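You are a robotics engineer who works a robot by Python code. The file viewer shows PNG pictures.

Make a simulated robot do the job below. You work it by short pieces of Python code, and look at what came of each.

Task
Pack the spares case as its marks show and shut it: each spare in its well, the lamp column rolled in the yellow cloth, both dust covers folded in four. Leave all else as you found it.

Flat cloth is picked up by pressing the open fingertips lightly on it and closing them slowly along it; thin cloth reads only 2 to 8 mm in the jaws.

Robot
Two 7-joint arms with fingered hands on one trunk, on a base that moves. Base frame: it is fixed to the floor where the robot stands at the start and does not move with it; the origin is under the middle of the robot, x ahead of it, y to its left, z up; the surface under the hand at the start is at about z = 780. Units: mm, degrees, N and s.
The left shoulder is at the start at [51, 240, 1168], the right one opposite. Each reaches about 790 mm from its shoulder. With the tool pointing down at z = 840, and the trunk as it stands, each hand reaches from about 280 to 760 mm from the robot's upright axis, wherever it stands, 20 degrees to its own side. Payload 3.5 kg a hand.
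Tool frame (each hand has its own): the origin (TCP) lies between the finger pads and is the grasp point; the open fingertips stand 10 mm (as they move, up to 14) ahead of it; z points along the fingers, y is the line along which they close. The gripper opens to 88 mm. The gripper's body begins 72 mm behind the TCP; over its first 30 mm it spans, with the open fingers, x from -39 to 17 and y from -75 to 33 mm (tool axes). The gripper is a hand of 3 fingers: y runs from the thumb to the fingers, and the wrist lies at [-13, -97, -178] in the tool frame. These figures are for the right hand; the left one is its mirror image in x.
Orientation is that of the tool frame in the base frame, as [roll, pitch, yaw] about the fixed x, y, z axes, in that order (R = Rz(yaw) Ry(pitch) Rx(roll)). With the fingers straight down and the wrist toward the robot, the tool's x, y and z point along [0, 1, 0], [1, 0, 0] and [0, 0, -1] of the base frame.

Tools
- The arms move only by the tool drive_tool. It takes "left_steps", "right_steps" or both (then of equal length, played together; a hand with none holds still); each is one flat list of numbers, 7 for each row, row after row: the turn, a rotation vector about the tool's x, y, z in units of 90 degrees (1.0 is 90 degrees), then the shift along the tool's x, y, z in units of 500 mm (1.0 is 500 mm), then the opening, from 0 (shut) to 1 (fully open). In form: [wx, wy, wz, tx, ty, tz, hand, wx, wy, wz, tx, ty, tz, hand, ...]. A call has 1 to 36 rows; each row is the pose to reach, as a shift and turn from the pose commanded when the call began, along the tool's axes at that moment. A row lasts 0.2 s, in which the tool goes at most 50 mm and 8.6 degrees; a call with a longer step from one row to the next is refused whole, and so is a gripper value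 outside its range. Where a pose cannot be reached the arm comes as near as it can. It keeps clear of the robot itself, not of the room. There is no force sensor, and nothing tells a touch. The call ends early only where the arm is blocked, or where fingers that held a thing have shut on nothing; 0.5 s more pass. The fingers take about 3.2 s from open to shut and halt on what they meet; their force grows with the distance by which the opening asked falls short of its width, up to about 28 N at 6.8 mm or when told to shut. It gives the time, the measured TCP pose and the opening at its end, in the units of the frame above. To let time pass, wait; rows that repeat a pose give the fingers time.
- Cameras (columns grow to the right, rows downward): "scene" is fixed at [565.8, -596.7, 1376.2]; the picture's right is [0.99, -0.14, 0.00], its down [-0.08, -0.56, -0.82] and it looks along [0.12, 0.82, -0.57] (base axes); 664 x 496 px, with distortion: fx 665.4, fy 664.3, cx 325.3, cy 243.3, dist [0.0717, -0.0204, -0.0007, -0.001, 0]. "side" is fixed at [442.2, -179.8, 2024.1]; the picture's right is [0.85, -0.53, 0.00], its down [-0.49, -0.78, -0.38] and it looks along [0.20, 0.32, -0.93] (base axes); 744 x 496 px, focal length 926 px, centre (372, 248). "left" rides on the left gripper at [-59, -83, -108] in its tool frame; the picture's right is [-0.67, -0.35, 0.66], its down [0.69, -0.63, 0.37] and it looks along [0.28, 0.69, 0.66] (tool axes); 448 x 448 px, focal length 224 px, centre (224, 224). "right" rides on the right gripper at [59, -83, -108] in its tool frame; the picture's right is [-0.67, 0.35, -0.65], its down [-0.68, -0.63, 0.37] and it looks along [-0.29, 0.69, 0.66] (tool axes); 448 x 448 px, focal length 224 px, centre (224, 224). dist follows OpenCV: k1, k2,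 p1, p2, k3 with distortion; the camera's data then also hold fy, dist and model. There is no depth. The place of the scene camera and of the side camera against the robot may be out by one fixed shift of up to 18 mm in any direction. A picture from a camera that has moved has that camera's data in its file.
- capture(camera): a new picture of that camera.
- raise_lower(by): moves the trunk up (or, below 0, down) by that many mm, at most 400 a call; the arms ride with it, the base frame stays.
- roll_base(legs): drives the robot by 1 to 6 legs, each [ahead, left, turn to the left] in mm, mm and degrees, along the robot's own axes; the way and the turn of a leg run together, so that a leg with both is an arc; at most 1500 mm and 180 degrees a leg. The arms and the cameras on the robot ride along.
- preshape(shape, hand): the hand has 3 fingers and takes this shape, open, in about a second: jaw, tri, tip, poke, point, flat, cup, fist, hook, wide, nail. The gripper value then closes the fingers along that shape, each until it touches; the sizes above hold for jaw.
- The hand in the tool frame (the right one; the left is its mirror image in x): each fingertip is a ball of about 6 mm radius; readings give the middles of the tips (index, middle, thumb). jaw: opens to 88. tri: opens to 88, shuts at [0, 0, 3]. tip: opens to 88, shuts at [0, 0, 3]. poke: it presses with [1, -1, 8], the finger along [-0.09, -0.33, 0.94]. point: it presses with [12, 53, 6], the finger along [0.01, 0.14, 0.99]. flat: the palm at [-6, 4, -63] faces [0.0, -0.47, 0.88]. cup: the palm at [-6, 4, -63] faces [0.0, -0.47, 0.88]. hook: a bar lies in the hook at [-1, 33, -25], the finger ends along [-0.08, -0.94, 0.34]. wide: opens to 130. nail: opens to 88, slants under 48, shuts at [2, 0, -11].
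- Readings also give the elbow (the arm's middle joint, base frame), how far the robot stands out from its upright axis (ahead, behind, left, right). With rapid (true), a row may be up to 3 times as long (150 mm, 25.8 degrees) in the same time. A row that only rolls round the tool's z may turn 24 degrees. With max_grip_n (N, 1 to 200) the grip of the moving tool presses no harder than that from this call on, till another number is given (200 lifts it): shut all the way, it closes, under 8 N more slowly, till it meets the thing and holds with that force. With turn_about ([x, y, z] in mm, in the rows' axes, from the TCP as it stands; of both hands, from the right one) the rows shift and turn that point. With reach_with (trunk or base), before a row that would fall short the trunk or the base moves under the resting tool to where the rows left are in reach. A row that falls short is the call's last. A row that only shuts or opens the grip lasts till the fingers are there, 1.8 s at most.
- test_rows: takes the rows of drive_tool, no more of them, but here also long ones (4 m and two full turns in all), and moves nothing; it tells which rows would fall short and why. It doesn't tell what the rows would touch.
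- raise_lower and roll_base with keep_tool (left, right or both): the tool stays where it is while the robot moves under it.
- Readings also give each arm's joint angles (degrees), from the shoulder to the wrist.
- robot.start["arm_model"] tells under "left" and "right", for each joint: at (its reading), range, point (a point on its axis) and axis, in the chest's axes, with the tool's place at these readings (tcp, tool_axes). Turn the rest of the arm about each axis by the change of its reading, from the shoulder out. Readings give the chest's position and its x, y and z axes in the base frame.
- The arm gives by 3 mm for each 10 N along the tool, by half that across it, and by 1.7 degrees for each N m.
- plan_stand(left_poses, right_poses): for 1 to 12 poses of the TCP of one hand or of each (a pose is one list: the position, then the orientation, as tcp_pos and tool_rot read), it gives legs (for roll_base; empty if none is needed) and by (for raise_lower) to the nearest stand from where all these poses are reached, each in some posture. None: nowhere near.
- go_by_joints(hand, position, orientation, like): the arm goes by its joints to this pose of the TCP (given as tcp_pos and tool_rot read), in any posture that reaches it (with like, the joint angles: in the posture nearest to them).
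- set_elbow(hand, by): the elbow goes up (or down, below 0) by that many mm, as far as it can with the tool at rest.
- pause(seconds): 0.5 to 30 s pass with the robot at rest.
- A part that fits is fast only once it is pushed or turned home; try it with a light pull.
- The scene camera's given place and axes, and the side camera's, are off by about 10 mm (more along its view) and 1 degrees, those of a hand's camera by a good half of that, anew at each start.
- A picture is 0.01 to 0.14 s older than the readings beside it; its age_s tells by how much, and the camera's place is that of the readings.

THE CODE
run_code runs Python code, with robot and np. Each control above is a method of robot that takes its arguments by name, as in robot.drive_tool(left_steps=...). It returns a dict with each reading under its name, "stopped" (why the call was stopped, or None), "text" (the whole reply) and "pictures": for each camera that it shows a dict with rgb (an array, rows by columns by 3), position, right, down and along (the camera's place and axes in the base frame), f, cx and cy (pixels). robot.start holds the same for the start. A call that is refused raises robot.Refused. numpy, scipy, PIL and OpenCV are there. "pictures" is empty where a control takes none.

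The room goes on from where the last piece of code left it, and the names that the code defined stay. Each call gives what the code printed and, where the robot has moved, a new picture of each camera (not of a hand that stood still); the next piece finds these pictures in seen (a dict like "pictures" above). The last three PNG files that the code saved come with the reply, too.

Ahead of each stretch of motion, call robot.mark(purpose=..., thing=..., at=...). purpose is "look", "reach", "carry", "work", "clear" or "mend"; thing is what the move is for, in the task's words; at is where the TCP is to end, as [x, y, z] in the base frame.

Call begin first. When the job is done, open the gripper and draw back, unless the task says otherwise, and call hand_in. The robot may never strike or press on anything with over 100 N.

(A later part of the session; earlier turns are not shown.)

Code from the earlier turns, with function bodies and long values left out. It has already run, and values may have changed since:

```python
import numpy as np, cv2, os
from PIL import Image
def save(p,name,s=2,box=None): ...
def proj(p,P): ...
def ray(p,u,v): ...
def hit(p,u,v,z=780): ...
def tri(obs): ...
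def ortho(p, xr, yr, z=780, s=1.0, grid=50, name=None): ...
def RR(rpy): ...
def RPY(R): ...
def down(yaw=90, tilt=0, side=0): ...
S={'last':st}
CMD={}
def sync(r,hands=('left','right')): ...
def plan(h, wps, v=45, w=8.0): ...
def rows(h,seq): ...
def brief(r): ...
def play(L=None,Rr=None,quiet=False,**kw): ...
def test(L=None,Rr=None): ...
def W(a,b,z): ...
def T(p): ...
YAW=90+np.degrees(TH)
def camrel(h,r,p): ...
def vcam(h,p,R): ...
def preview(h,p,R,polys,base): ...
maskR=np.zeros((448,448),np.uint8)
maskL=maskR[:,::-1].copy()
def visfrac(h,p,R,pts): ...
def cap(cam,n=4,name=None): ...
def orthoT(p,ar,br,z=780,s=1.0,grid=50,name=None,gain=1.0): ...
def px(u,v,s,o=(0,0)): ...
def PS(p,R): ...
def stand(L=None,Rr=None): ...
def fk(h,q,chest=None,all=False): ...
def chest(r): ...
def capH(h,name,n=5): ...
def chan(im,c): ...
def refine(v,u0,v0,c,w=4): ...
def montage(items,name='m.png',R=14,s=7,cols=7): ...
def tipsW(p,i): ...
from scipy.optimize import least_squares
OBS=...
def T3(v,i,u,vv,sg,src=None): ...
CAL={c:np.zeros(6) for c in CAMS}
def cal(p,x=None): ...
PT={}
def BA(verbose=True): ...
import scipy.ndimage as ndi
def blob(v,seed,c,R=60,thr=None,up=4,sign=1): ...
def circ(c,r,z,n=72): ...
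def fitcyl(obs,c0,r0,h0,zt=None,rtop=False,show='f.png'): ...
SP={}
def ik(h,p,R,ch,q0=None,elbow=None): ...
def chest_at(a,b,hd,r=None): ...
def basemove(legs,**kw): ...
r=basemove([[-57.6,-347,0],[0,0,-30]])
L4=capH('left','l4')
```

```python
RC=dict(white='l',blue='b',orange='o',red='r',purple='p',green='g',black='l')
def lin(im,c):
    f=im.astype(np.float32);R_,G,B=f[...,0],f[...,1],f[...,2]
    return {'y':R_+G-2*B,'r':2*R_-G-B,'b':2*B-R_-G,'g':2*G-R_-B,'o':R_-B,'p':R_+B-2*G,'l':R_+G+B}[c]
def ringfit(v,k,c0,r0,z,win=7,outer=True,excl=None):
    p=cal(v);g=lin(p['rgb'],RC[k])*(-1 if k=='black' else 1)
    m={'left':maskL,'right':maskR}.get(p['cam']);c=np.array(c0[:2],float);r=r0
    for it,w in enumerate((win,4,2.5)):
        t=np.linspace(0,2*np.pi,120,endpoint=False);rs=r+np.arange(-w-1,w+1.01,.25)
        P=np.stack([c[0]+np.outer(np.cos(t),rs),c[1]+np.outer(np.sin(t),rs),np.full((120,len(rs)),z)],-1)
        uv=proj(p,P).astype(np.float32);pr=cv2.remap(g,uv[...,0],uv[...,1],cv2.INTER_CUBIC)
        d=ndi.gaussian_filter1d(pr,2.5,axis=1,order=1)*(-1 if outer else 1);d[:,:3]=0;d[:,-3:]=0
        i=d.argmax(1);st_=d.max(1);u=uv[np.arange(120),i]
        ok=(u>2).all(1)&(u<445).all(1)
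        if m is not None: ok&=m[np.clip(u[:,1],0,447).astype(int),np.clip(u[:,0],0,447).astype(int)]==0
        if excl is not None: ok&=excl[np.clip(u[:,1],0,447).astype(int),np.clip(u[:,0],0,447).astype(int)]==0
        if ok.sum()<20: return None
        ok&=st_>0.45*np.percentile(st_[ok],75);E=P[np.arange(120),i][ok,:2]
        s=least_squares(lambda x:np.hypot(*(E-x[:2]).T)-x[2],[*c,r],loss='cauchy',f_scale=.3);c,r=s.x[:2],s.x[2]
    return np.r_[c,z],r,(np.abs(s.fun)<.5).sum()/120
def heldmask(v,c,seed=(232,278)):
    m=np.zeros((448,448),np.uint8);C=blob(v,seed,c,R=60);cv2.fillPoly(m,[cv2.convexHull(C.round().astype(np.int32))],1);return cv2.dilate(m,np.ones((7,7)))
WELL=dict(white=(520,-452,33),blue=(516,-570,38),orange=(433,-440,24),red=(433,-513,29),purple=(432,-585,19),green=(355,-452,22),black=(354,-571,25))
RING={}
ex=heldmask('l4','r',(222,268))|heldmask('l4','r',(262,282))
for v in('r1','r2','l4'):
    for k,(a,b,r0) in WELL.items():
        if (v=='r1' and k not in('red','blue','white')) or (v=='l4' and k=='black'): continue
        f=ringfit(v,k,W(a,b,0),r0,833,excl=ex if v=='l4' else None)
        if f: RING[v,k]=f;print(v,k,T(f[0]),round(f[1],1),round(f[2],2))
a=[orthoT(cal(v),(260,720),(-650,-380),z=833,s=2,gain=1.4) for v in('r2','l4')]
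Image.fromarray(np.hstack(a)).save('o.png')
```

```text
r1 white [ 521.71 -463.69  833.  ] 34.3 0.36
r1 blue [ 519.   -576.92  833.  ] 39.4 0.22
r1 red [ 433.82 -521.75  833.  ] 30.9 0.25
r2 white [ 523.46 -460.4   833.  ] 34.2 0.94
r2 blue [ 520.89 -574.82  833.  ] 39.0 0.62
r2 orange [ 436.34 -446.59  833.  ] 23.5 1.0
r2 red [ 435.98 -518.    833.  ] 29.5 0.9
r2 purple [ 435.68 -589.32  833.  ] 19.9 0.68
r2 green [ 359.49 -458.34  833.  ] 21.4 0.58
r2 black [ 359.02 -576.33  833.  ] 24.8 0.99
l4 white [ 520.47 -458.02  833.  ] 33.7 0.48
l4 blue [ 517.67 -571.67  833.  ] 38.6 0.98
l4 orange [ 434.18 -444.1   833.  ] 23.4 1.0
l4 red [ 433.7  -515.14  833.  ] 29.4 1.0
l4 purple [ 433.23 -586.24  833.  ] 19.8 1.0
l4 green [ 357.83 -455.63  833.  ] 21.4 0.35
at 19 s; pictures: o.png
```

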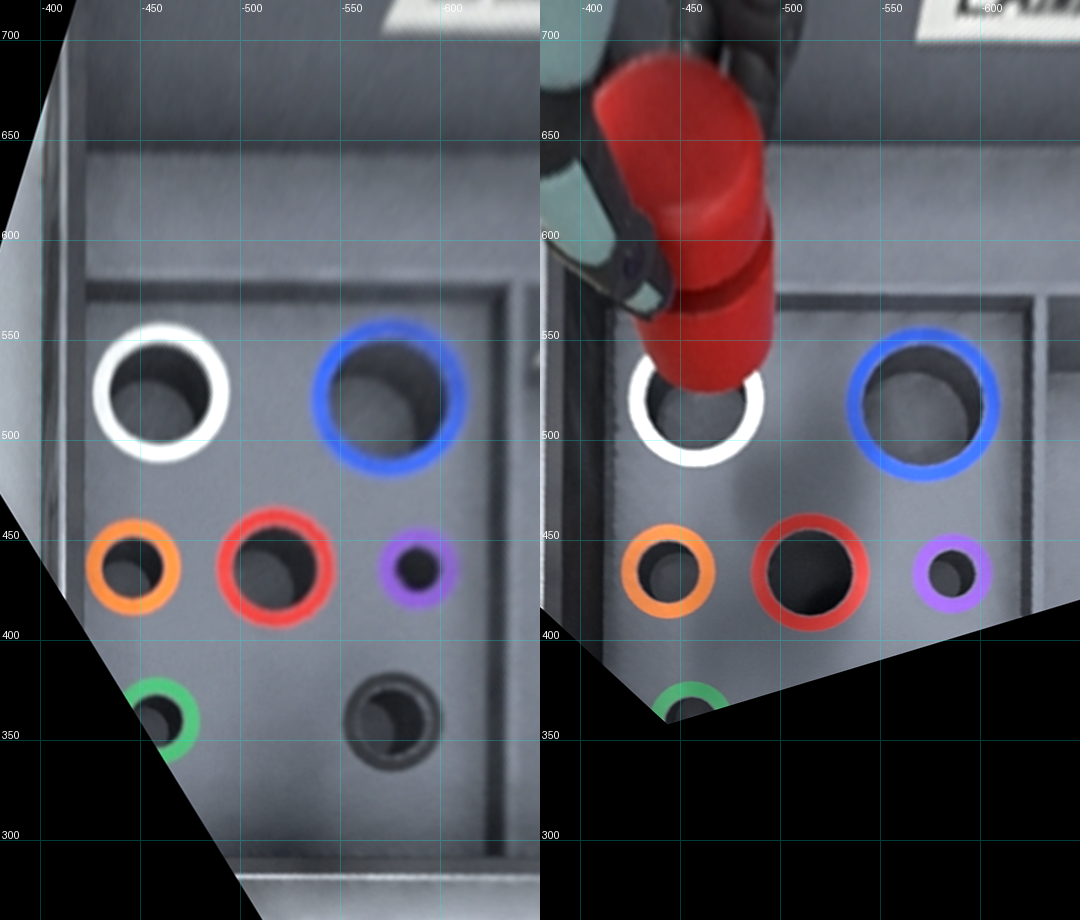

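```python
def addring(v,k,f):
    global OBS
    OBS=[o for o in OBS if not(o[0]=='w'+k and o[1]==v)]
    OBS.append(('w'+k,v,*proj(cal(v),f[0]),0.3 if f[2]>.8 else 0.5 if f[2]>.45 else 0.9))
for (v,k),f in RING.items(): addring(v,k,f)
OBS+=[('yFR','l4',*refine('l4',*px(487,1294,3),'y',3),.7),('lampTL','l4',*refine('l4',*px(634,562,3),'l',3),.6),('lampBL','l4',*refine('l4',*px(675,592,3),'l',3),.6),
 ('yFL','l3',*refine('l3',257,242,'y',3),.5),('rc1','l3',*refine('l3',255,194,'r',2),.7)]
BA()
w=PT['wred'];Rp=down(YAW-25);off=np.array([1.8,-2.4,0])
tgt=np.r_[w[:2],898]-Rp@off
r=play(L=plan('left',[(tgt+[0,0,30],Rp,0,40),(tgt,Rp,0,20)]))
L5=capH('left','l5');save(L5,'l.png',3);print(r['left_fingertips'])
```

```text
yFR r0 [ 0.79 -0.7 ]
tip r0 [0.12 1.58]
tip r0 [-0.2  -4.11]
tip sc1 [-1.57 -0.08]
rms 0.5921339220358959 table z 778.7 1.0
scene [ 0.72  9.76 -3.56  0.26 -0.85 -0.56] [6.74 4.   6.78 0.26 0.45 0.26]
side [-9.53 -2.78 19.71  0.07  0.26  0.24] [11.32 10.03  9.51  0.48  0.53  0.41]
left [ 5.11 -1.77 -0.99 -0.22  0.24  0.01] [0.64 0.45 0.9  0.12 0.16 0.12]
right [ 4.41 -4.43  7.59 -0.42  0.88 -0.51] [0.76 0.83 1.21 0.16 0.19 0.14]
lampBL [ 693.5 -565.9  841.3] [2.9 2.  2.8]
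lampTL [ 698.5 -567.9  874. ] [2.7 1.7 2.2]
rc1 [727.3 122.7 779.8] [1.3 0.5 1.3]
rc4 [815.3  96.7 813.1] [5.9 1.8 3.3]
redtop [641.8 195.6 831.3] [0.9 0.7 1.2]
tFL [954.3 503.6 778.8] [4.2 3.9 1.2]
tNL [255.9 504.9 778.7] [4.2 4.8 1.2]
wblack [ 384.1 -648.   731.4] [ 7299338.6 40534832.1 54794158. ]
wblue [ 514.1 -569.4  839.9] [1.5 1.1 2.6]
wgreen [ 357.9 -456.2  838.1] [0.8 0.7 1.6]
worange [ 432.8 -444.7  838.7] [0.8 0.5 1.2]
wpurple [ 431.4 -583.3  840.6] [0.9 1.1 2.4]
wred [ 432.1 -514.3  839.6] [0.8 0.5 1.3]
wwhite [ 517.8 -458.2  839. ] [1.2 0.6 1.5]
yFL [634.6 166.3 780.4] [0.7 0.4 0.8]
yFR [ 631.4 -157.5  780. ] [1.4 0.9 1.1]
yNL [290.7 174.  780.2] [2.8 2.9 1.1]
t=21.1 stop=None
 left: [342.4, -580.5, 898.9] [-180.0, 0.0, 55.4] w=26.9 el=[314.0, -254.0, 962.0] q=[49.0, 14.4, -45.5, 107.5, 55.5, -125.7, 101.9]
 right: [-124.9, -917.6, 1060.7] [-179.9, 30.0, 30.3] w=87.9 el=[-372.0, -756.0, 1118.0] q=[-35.9, 68.4, 60.3, 143.2, 98.5, -133.6, 81.3]
 base=[-57.1, -336.4, -30.4] chest=[-51.0, -342.0, 1170.7] trunk=[-247.0, 207.0]
[[-5.4, 18.3, 2.9], [9.4, 19.2, 2.9], [0.6, -22.8, 3.5]]
at 21 s; pictures: scene, left, side, l.png
```

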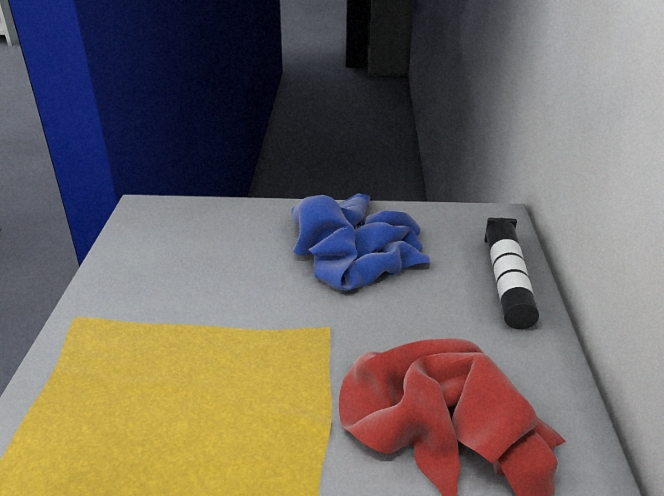

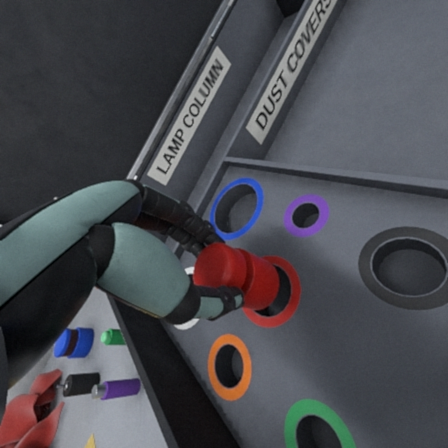

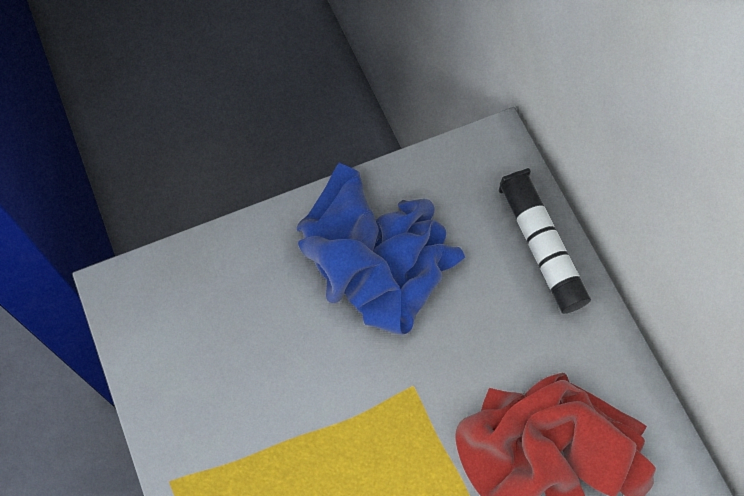

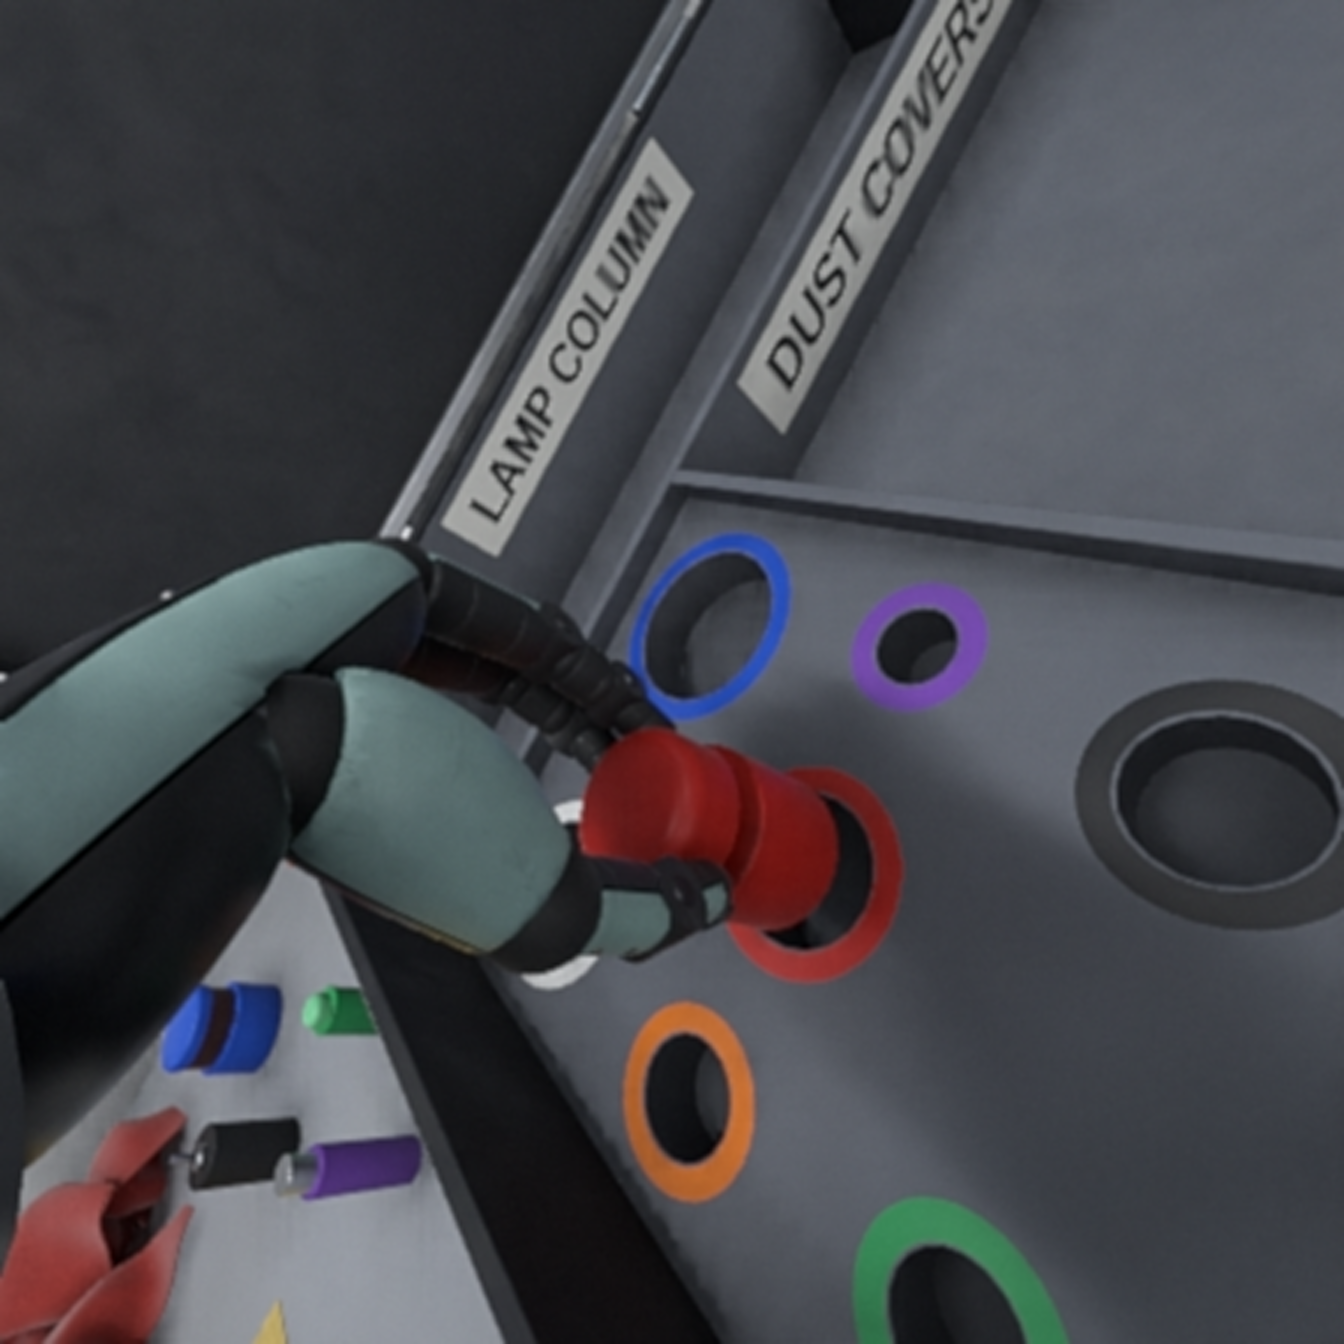

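```python
ex=np.zeros((448,448),np.uint8);cv2.fillPoly(ex,[np.array([(190,250),(225,238),(262,252),(282,275),(278,300),(262,313),(240,312),(190,300)],np.int32)],1)
PT['wblack']=hit(cal('r2'),*[o[2:4] for o in OBS if o[0]=='wblack'][0],839)
for k,(a,b,r0) in WELL.items():
    if k=='white':continue
    f=ringfit('l5',k,PT['w'+k],r0,839,excl=ex,win=4)
    if f: RING['l5',k]=f;addring('l5',k,f);fi=ringfit('l5',k,f[0],f[1]-8,839,excl=ex,win=2.5,outer=False);print(k,T(f[0]),round(f[1],1),round(f[2],2),'inner',round(2*fi[1],1))
OBS+=[('yFR','l5',*refine('l5',*px(276,1300,3),'y',3),1.0),('lampTL','l5',*refine('l5',*px(440,524,3),'l',3),.6),('lampBL','l5',*refine('l5',*px(496,556,3),'l',3),.6)]
for n,a,b in(('lampTR',(824,200),(654,137)),('lampBR',(854,247),(694,192)),('dustTL',(950,439),(737,383)),('dustBL',(977,482),(783,434))):
    OBS+=[(n,'l4',*refine('l4',*px(*a,3),'l',3),.5),(n,'l5',*refine('l5',*px(*b,3),'l',3),.5)]
for n,a in(('lampTR',(698,533)),('lampBR',(668,534)),('dustTL',(533,543)),('dustBL',(515,549))): OBS.append((n,'r2',*px(*a,3),1.0))
BA()
```

```text
blue [ 513.8  -568.82  839.  ] 37.7 0.65 inner 60.7
orange [ 431.96 -444.5   839.  ] 22.9 0.52 inner 31.3
red [ 431.29 -513.89  839.  ] 28.6 0.51 inner 43.3
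purple [ 431.02 -583.15  839.  ] 19.3 1.0 inner 24.3
green [ 357.32 -456.07  839.  ] 20.8 0.5 inner 27.5
black [ 356.73 -570.79  839.  ] 24.5 0.73 inner 36.5
yFR r0 [ 1.04 -1.61]
rc4 l0b [-0.17 -0.84]
lampBR r2 [-1.79 -0.36]
dustTL r2 [7.08 0.41]
tip l0b [-2.68 -4.16]
tip r0 [0.21 1.5 ]
tip r0 [ 0.15 -4.99]
tip sc1 [-1.28 -0.04]
rms 0.8222562811338356 table z 779.2 0.9
scene [-0.13 10.26 -1.76  0.3  -0.81 -0.47] [6.63 3.98 6.64 0.26 0.44 0.26]
side [-7.65 -3.14 21.85  0.04  0.18  0.38] [10.87 10.01  9.35  0.48  0.51  0.41]
left [ 5.07 -1.95 -1.47 -0.26  0.23  0.2 ] [0.52 0.44 0.85 0.11 0.12 0.09]
right [ 4.76 -4.43  7.   -0.44  0.73 -0.44] [0.69 0.8  1.06 0.14 0.16 0.15]
dustBL [ 557.7 -669.   808.6] [2.1 2.  2.5]
dustTL [ 559.9 -670.6  843.2] [2.  2.  2.1]
lampBL [ 694.1 -565.7  840.2] [2.3 1.2 1.7]
lampBR [ 688.  -803.5  840.8] [3.6 4.2 2.7]
lampTL [ 697.4 -567.   874.9] [2.4 1.4 1.9]
lampTR [ 693.2 -806.9  875.1] [3.5 4.  2.2]
rc1 [726.6 122.7 780. ] [1.2 0.5 1.1]
rc4 [815.   96.3 812.7] [6.5 2.  3.8]
redtop [641.5 195.7 831.6] [0.9 0.7 1.2]
tFL [953.6 502.1 779.3] [4.1 3.8 1.1]
tNL [256.7 505.4 779.2] [4.2 4.8 1.2]
wblack [ 356.3 -570.4  839.5] [0.7 0.6 1.5]
wblue [ 514.4 -569.3  838.6] [1.1 0.7 1.4]
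wgreen [ 357.4 -455.2  838.4] [0.8 0.5 1. ]
worange [ 432.7 -443.9  838.5] [0.8 0.5 0.9]
wpurple [ 431.4 -583.4  838.2] [0.8 0.5 1.2]
wred [ 432.  -513.8  838.6] [0.8 0.5 1. ]
wwhite [ 518.2 -457.6  838.3] [1.2 0.6 1.4]
yFL [634.1 166.5 780.8] [0.7 0.4 0.8]
yFR [ 631.5 -156.2  780.7] [1.4 0.8 1. ]
yNL [291.  174.8 780.7] [2.8 2.9 1.1]
at 21 s; pictures: none, as the robot has not moved
```

```python
OBS=[o for o in OBS if not(o[0]=='dustTL' and o[1]=='r2')]
BA(False)
def overlay(v,circs,name='l.png',box=(180,220,320,345),s=8,lines=()):
    p=cal(v);im=cv2.resize(p['rgb'][box[1]:box[3],box[0]:box[2]],None,fx=s,fy=s,interpolation=cv2.INTER_CUBIC)
    im=(255*(im/255.)**0.7).astype(np.uint8)
    for c,r_,z,col in circs:
        uv=(proj(p,circ(c,r_,z))-box[:2]+.5)*s-.5
        for q in uv: cv2.circle(im,tuple(q.round().astype(int)),1,col,-1)
    for pl,col in lines:
        uv=(proj(p,np.array(pl))-box[:2]+.5)*s-.5;cv2.polylines(im,[uv.round().astype(np.int32)],False,col,1)
    if name:Image.fromarray(im).save(name)
    return im
def heldfit(v,c,below,r_,c0=None,win=4,sign=1,arc=70):
    # lower rim of the held part: arc that faces the camera
    p=cal(v);z=p['tcp'][2]-below;cc=(p['tcp'][:2] if c0 is None else c0[:2]).copy();g=sign*lin(p['rgb'],c)
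    for w in(win,2.5):
        d0=p['position'][:2]-cc;t=np.arctan2(d0[1],d0[0])+np.radians(np.linspace(-arc,arc,60));rs=r_+np.arange(-w-1,w+1.01,.2)
        P=np.stack([cc[0]+np.outer(np.cos(t),rs),cc[1]+np.outer(np.sin(t),rs),np.full((60,len(rs)),z)],-1)
        uv=proj(p,P).astype(np.float32);pr=cv2.remap(g,uv[...,0],uv[...,1],cv2.INTER_CUBIC)
        d=-ndi.gaussian_filter1d(pr,2.5,axis=1,order=1);d[:,:3]=0;d[:,-3:]=0;i=d.argmax(1);s_=d.max(1);ok=s_>.4*np.percentile(s_,75)
        E=P[np.arange(60),i][ok,:2];s=least_squares(lambda x:np.hypot(*(E-x).T)-r_,cc,loss='cauchy',f_scale=.3);cc=s.x
    print('held: tool',(p['Rt'].T@(np.r_[cc,z]-p['tcp'])).round(1),'ab',T(np.r_[cc,z]).round(1),'n',(np.abs(s.fun)<.5).sum())
    return np.r_[cc,z]
hb=heldfit('l5','r',48.4,18.8,c0=L5['tcp']+L5['Rt']@[1.8,-2.4,0])
f=ringfit('l5','red',PT['wred'],28.6,838.5,excl=ex,win=3);print('well',T(f[0]))
overlay('l5',[(hb,18.8,hb[2],(0,255,255)),(hb,17.7,hb[2]+53,(0,255,255)),(f[0],21.6,838.5,(255,255,0)),(f[0],f[1],838.5,(255,255,0))])
overlay('l5',[(PT['wblack'],18.2,z,c) for z,c in((838.5,(255,255,0)),(808,(0,255,255)),(798,(255,0,255)))]+[(PT['wblue'],30.3,z,c) for z,c in((838.5,(255,255,0)),(808,(0,255,255)),(798,(255,0,255)))]+[(PT['worange'],15.6,z,c) for z,c in((838.5,(255,255,0)),(808,(0,255,255)),(798,(255,0,255)))],'l2.png',(190,160,448,410),5);
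```

```text
held: tool [ 1.  -0.2 48.4] ab [ 433.7 -515.1  850.5] n 46
well [ 431.57 -513.57  838.5 ]
at 21 s; pictures: l.png, l2.png
```

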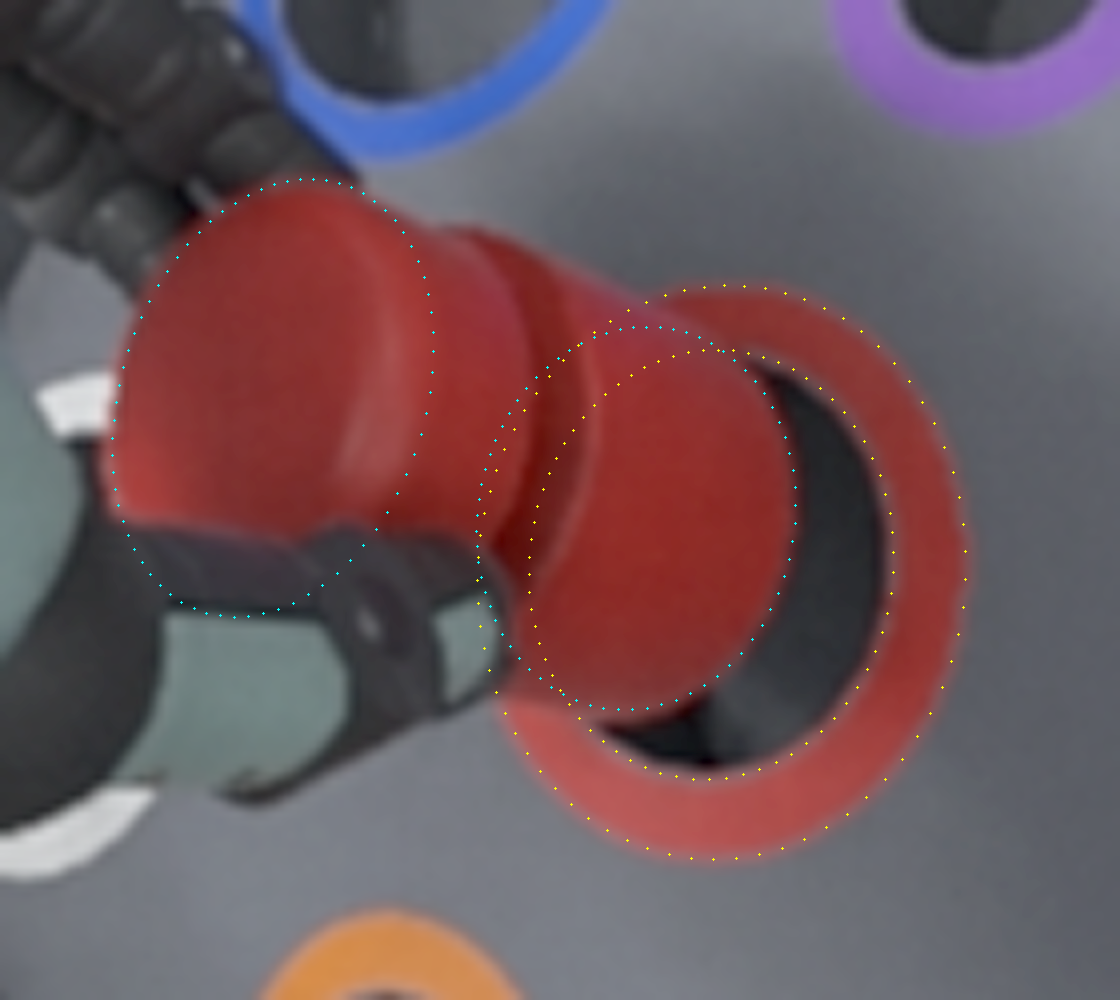

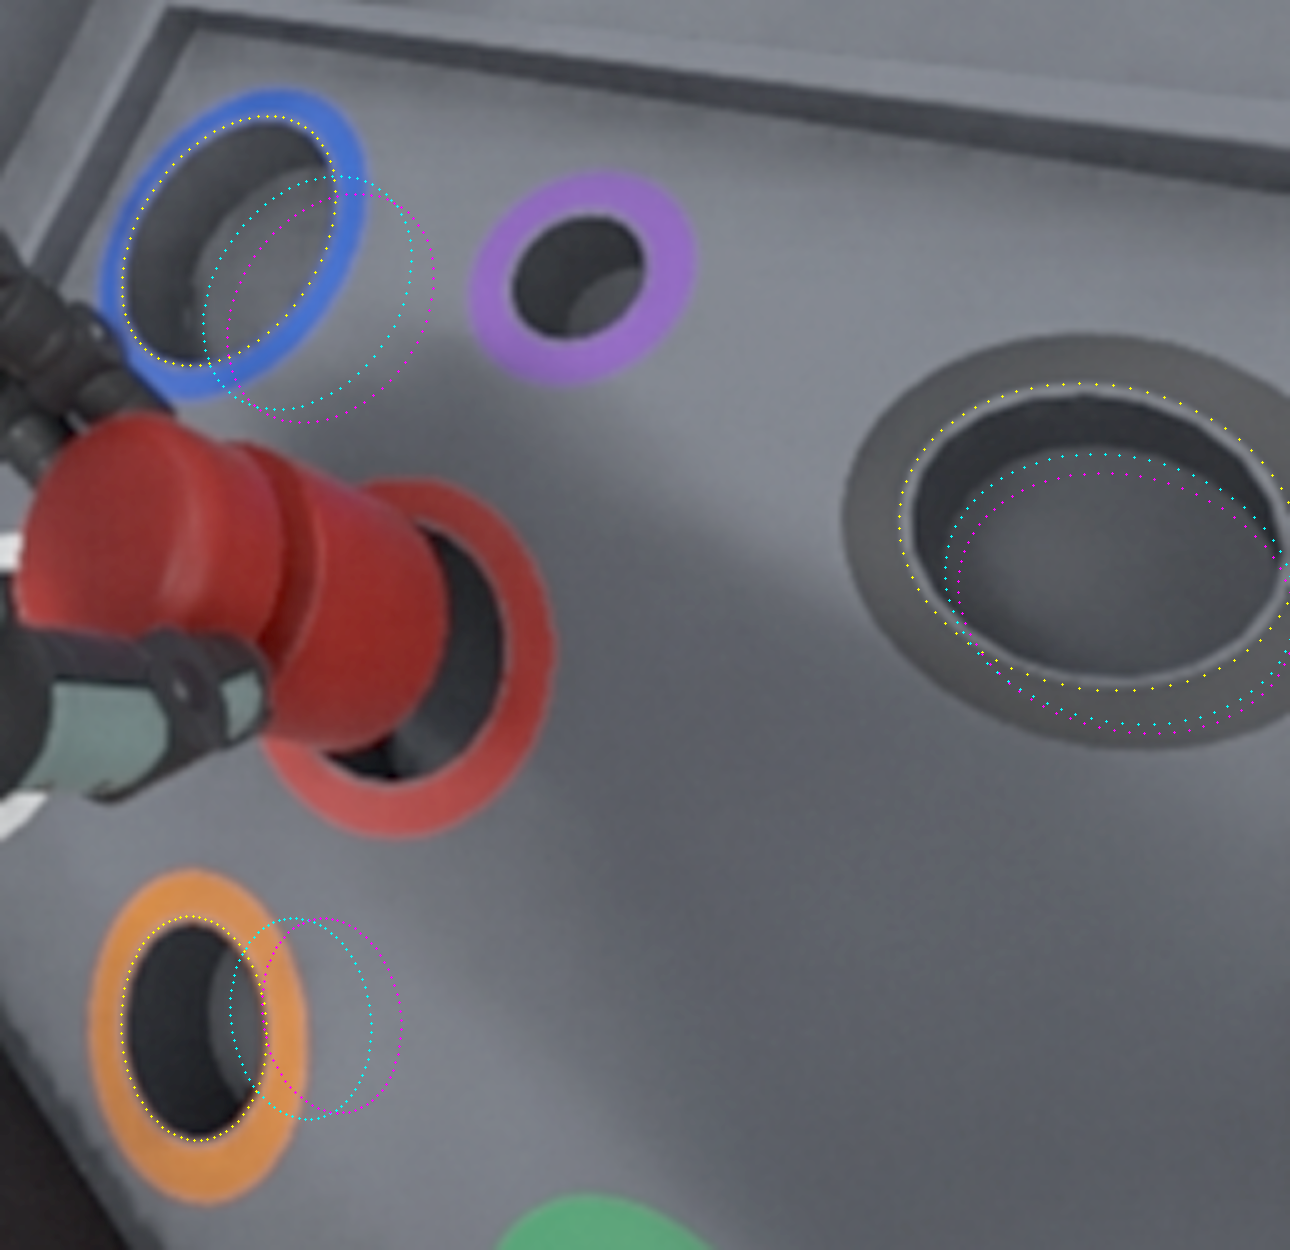

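```python
p0=CMD['left'][0]+W(-1.7,1.2,0)
r=play(L=plan('left',[(np.r_[p0[:2],892],None,0),(np.r_[p0[:2],880],None,0,5),(np.r_[p0[:2],860],None,0,8)]))
L6=capH('left','l6');print(r['left_fingertips'])
hb=L6['tcp']+L6['Rt']@[1,-.6,48.4]
overlay('l6',[(hb,17.7,hb[2]+53,(0,255,255)),(PT['wred'],21.6,838.5,(255,255,0))]);
```

```text
t=22.8 stop=None
 left: [341.5, -579.6, 861.3] [-180.0, 0.0, 55.4] w=27.2 el=[311.0, -241.0, 955.0] q=[46.9, 15.9, -49.6, 104.8, 49.0, -116.9, 99.5]
 right: [-125.1, -917.5, 1060.8] [180.0, 30.0, 30.2] w=87.9 el=[-372.0, -756.0, 1118.0] q=[-35.9, 68.4, 60.3, 143.1, 98.5, -133.6, 81.3]
 base=[-57.1, -336.4, -30.4] chest=[-51.2, -341.8, 1170.7] trunk=[-247.0, 207.0]
[[-5.4, 18.3, 2.9], [9.8, 17.7, 3.0], [-1.4, -23.2, 3.3]]
at 23 s; pictures: scene, left, side, l.png
```

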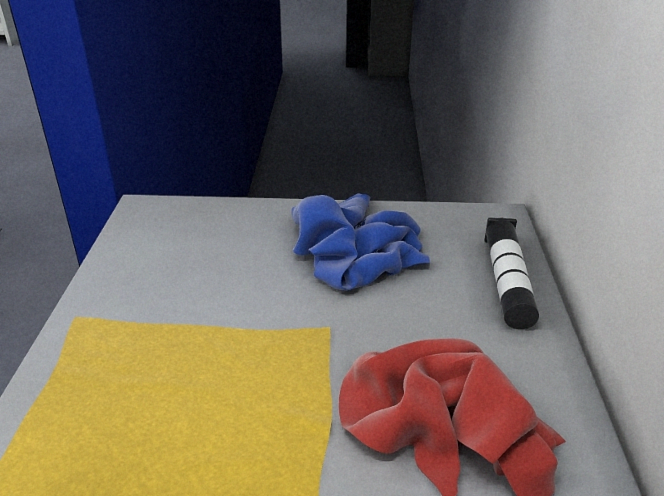

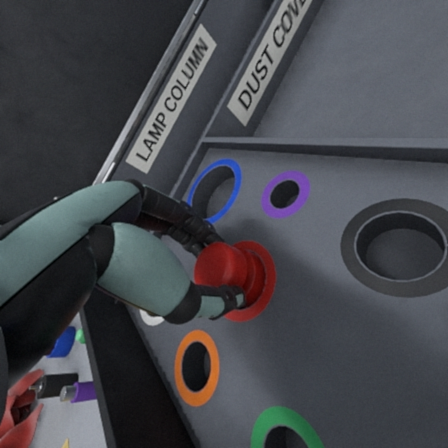

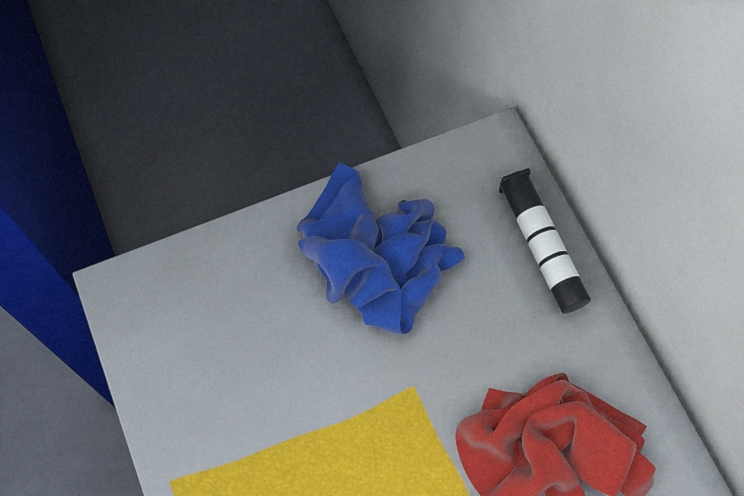

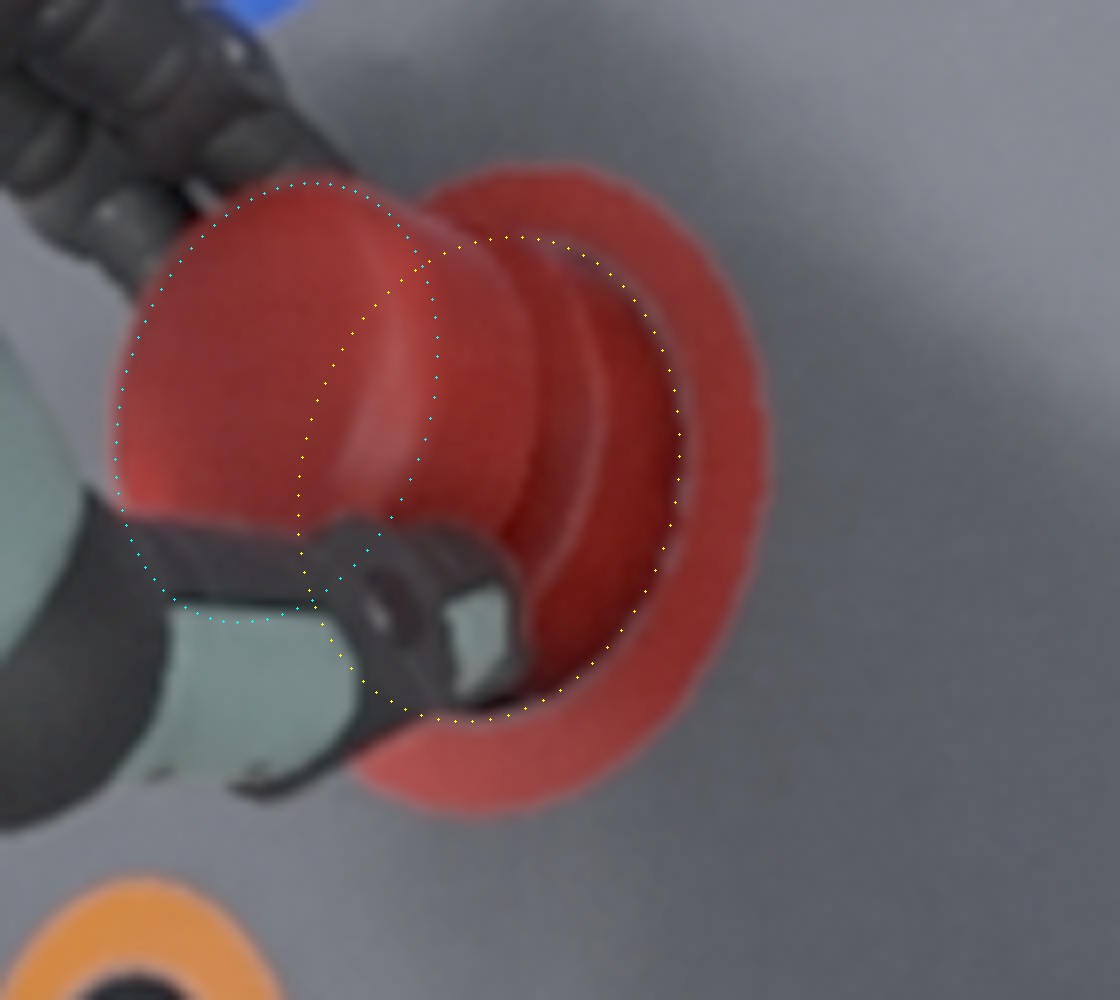

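```python
fits=[]
for k,c,vs,R,sg,rt in(('purple','p',('r1','l4','l5'),26,1,False),('green','g',('r1','l4'),22,1,True),('black','l',('r1','l3','l4'),26,-1,False),('blue','b',('r1','l3','l4'),32,1,True)):
    x=SP[k];print(k,end=' ')
    SP[k]=fitcyl([(v,blob(v,proj(cal(v),[x[0],x[1],792]),c,R=R,sign=sg)) for v in vs],x,x[2],x[3],rtop=rt,show=None);f=S['fit'];fits.append(np.pad(f,((0,0),(0,900-f.shape[1]),(0,0))))
Image.fromarray(np.vstack(fits)).save('f.png')
for n,pp in dict(rimL1=[('l4',*px(640,962,3)),('l4',*px(980,1343,3))],rimL2=[('l4',*px(710,935,3)),('l4',*px(1125,1343,3))],l5=[('l5',*px(322,882,3)),('l5',*px(512,1343,3))],l5foam=[('l5',*px(500,965,3)),('l5',*px(722,1343,3))]).items():
    for z in(838.5,885,895,905): print(n,z,[T(hit(cal(v),u,vv,z)).round(1) for v,u,vv in pp])
```

```text
purple ab [ 589.9 -276.5] xy [ 536.2 -370. ] d 18.7 h 49.1 dtop  med 0.65
green ab [ 657.3 -308.7] xy [ 597.3 -413. ] d 18.1 h 48.4 dtop 23.2 med 0.28
black ab [ 695.4 -191. ] xy [ 654.4 -303.1] d 31.4 h 47.6 dtop  med 0.28
blue ab [ 805.4 -188.3] xy [ 763.3 -318.7] d 56.9 h 19.8 dtop 61.0 med 6.81
rimL1 838.5 [array([ 590.7, -386.7,  838.5]), array([ 415.6, -380.9,  838.5])]
rimL1 885 [array([ 551.4, -408.3,  885. ]), array([ 408.4, -403.5,  885. ])]
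rimL1 895 [array([ 543. , -412.9,  895. ]), array([ 406.9, -408.4,  895. ])]
rimL1 905 [array([ 534.5, -417.5,  905. ]), array([ 405.3, -413.2,  905. ])]
rimL2 838.5 [array([ 561.2, -419.2,  838.5]), array([ 389.2, -409.6,  838.5])]
rimL2 885 [array([ 527.3, -434.8,  885. ]), array([ 386.8, -427. ,  885. ])]
rimL2 895 [array([ 520. , -438.2,  895. ]), array([ 386.3, -430.7,  895. ])]
rimL2 905 [array([ 512.7, -441.5,  905. ]), array([ 385.8, -434.4,  905. ])]
l5 838.5 [array([ 701.1, -355.8,  838.5]), array([ 446.4, -354.8,  838.5])]
l5 885 [array([ 597.2, -406.8,  885. ]), array([ 413.6, -406.1,  885. ])]
l5 895 [array([ 574.9, -417.8,  895. ]), array([ 406.6, -417.2,  895. ])]
l5 905 [array([ 552.6, -428.8,  905. ]), array([ 399.5, -428.2,  905. ])]
l5foam 838.5 [array([ 527.8, -419.5,  838.5]), array([ 394.8, -411.9,  838.5])]
l5foam 885 [array([ 472.3, -452.8,  885. ]), array([ 376.5, -447.3,  885. ])]
l5foam 895 [array([ 460.4, -459.9,  895. ]), array([ 372.5, -454.9,  895. ])]
l5foam 905 [array([ 448.5, -467.1,  905. ]), array([ 368.6, -462.5,  905. ])]
at 23 s; pictures: f.png
```

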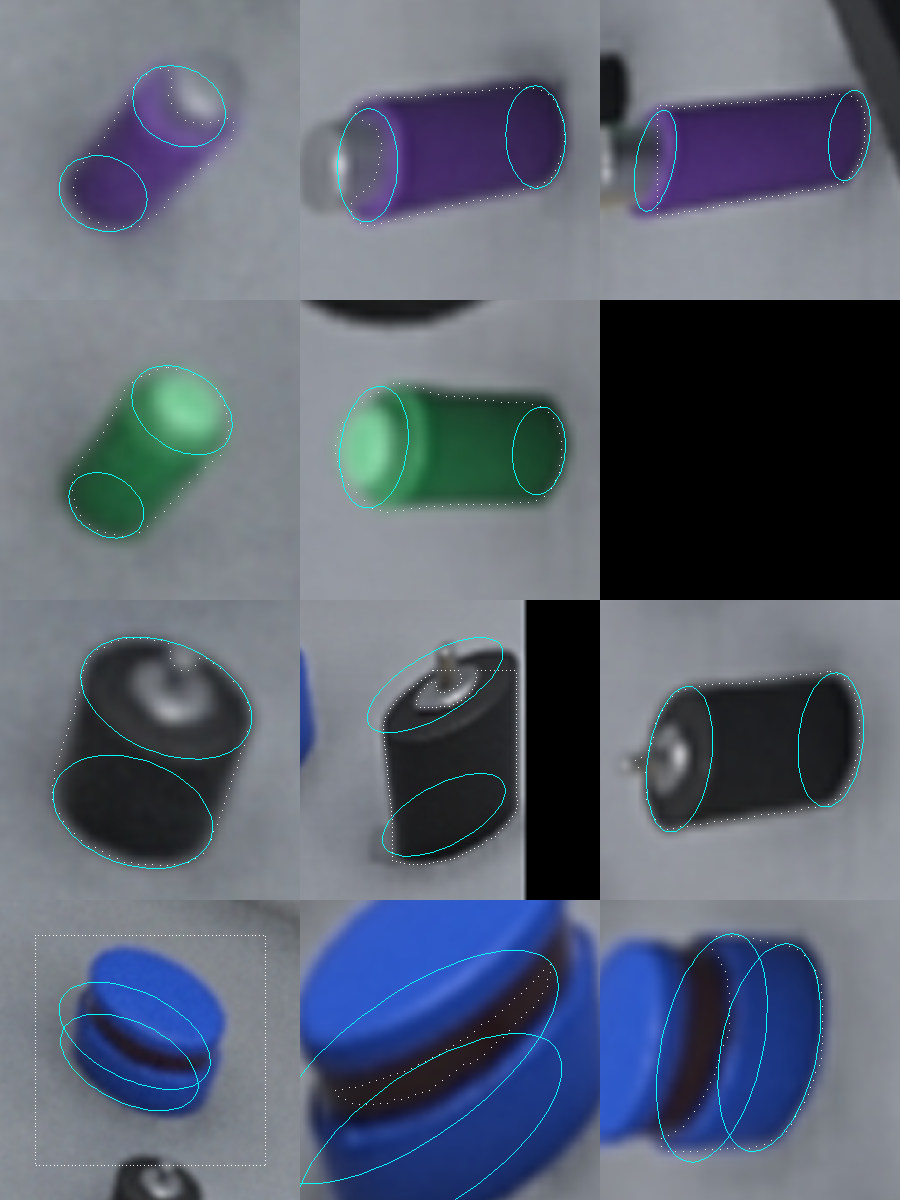

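```python
def cur(h): return CMD[h][0].copy()
def atz(p,z): return np.r_[p[:2],z]
robot.mark(purpose='clear',thing='red spare',at=list(atz(cur('left'),900)))
play(L=plan('left',[(None,None,0.55),(atz(cur('left'),890),None,0.55,30)]),quiet=True)
x=SP['purple'];Rg=down(YAW-20)
robot.mark(purpose='reach',thing='purple spare',at=[x[0],x[1],822])
r=play(L=plan('left',[(W(450,-490,925),None,0.55),(W(540,-355,925),Rg,0.5),(atz(x,868),Rg,0.5,35)]))
L7=capH('left','l7');save(L7,'l.png',3)
```

```text
t=27.8 stop=None
 left: [536.8, -369.2, 867.7] [179.8, 0.0, 60.4] w=43.4 el=[328.0, -61.0, 981.0] q=[30.0, 45.5, -21.0, 106.9, 57.9, -91.6, 64.1]
 right: [-124.6, -916.9, 1061.0] [180.0, 30.0, 30.2] w=87.9 el=[-372.0, -756.0, 1117.0] q=[-35.7, 68.3, 60.1, 143.0, 98.2, -133.5, 81.1]
 base=[-57.1, -336.4, -30.4] chest=[-50.7, -340.7, 1171.3] trunk=[-247.0, 207.0]
at 28 s; pictures: scene, left, side, l.png
```

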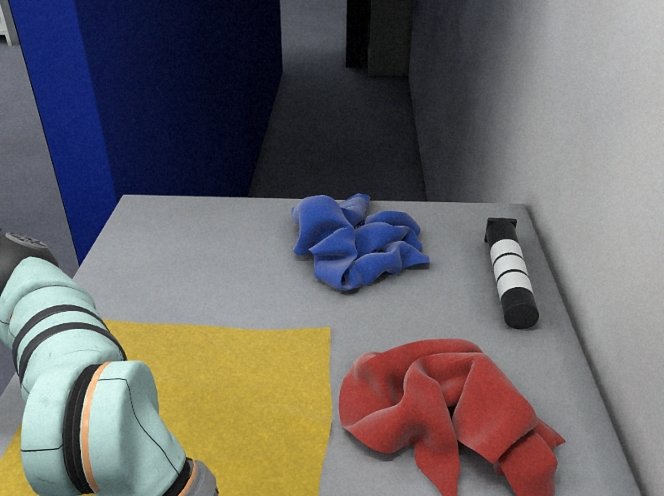

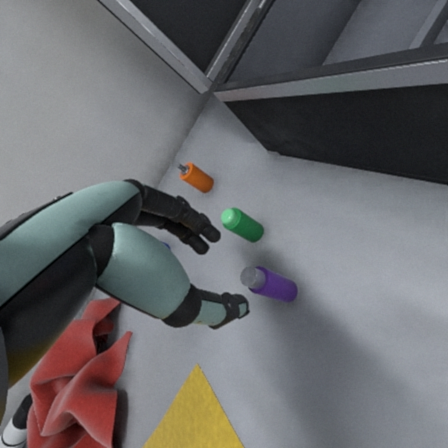

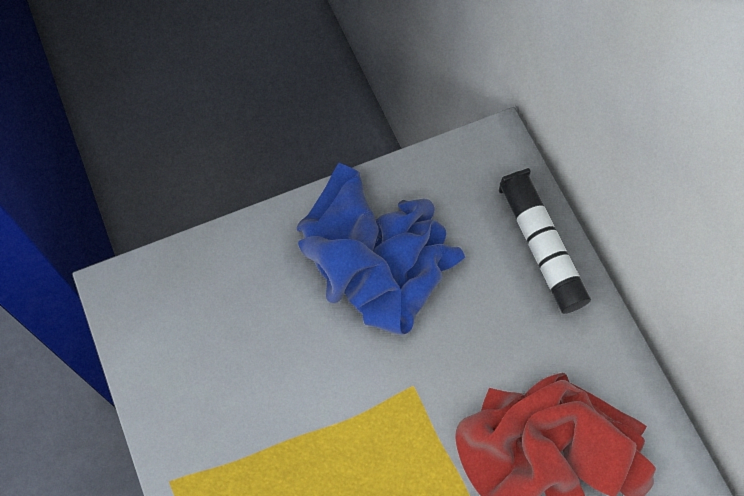

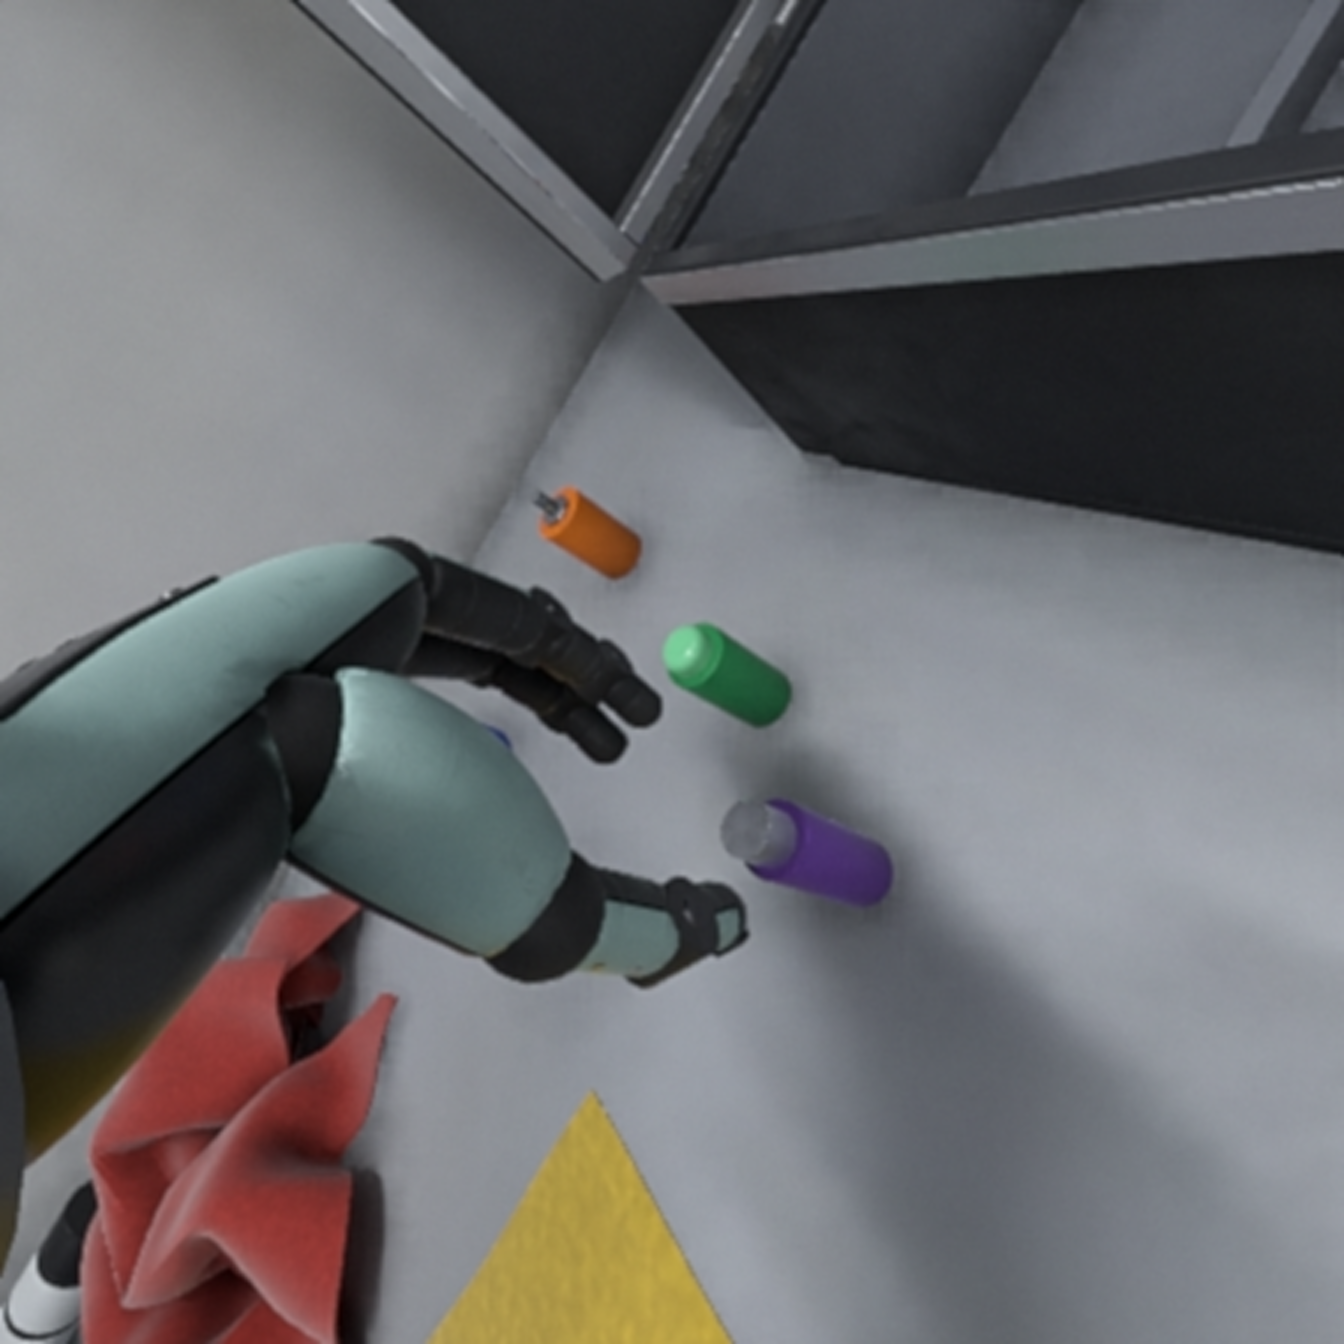

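```python
OBS+=[('yFR','l7',*refine('l7',*px(593,1090,3),'y',3),.6),('rc3','l7',*refine('l7',*px(396,995,3),'r',2),1.0),('rc3','l4',*refine('l4',*px(363,1208,3),'r',2),1.0),('rc3','l3',*refine('l3',336,104,'r',2),1.0),('rc3','r0',*refine('r0',244,189,'r',3),1.0)]
BA(False);print(CAL,S['zt'],T(PT['yFR']),T(PT['rc3']))
fits=[]
for k,c,vs,R,sg,rt in(('purple','p',('l7','l4','l5'),30,1,False),('green','g',('l7','l4','r1'),32,1,False),('orange','o',('l7','r1'),26,1,False)):
    x=SP[k];print(k,end=' ')
    SP[k]=fitcyl([(v,blob(v,proj(cal(v),[x[0],x[1],797]),c,R=R,sign=sg)) for v in vs],x,x[2],x[3],rtop=rt,show=None);f=S['fit'];fits.append(np.pad(f,((0,0),(0,900-f.shape[1]),(0,0))))
    fitcyl([(v,blob(v,proj(cal(v),[x[0],x[1],797]),c,R=R,sign=sg)) for v in vs[:1]],x,x[2],x[3],rtop=rt,show=None)
Image.fromarray(np.vstack(fits)).save('f.png')
print('purple well depth:');overlay('l5',[(PT['wpurple'],11.2,z,c) for z,c in((838.5,(255,255,0)),(815,(0,255,255)),(808,(255,0,255)))]+[(PT['wgreen'],12.8,z,c) for z,c in((838.5,(255,255,0)),(815,(0,255,255)),(808,(255,0,255)))],'l2.png',(270,180,370,448),5);
```

```text
{'scene': array([-0.02,  9.86, -2.97,  0.27, -0.81, -0.49]), 'side': array([-8.36, -3.13, 20.33,  0.05,  0.21,  0.35]), 'left': array([ 4.81, -2.09, -1.55, -0.29,  0.3 ,  0.13]), 'right': array([ 4.69, -4.34,  7.3 , -0.43,  0.76, -0.49])} 778.7872632176628 [ 630.63 -156.75  780.06] [760.9  -85.74 780.59]
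purple ab [ 586.4 -278.3] xy [ 532.4 -371.3] d 18.6 h 51.9 dtop  med 0.9
ab [ 587.9 -278.2] xy [ 533.9 -371.5] d 21.3 h 44.6 dtop  med 0.3
green ab [ 656.4 -309.2] xy [ 596.4 -413.3] d 22.7 h 47.2 dtop  med 0.74
ab [ 654.8 -309.2] xy [ 594.8 -413.1] d 21.5 h 48.1 dtop  med 0.16
orange ab [ 793.7 -336.8] xy [ 727.3 -463.2] d 28.2 h 43.0 dtop  med 0.39
ab [ 790.2 -336.2] xy [ 723.9 -462. ] d 27.9 h 44.7 dtop  med 0.29
purple well depth:
at 28 s; pictures: f.png, l2.png
```

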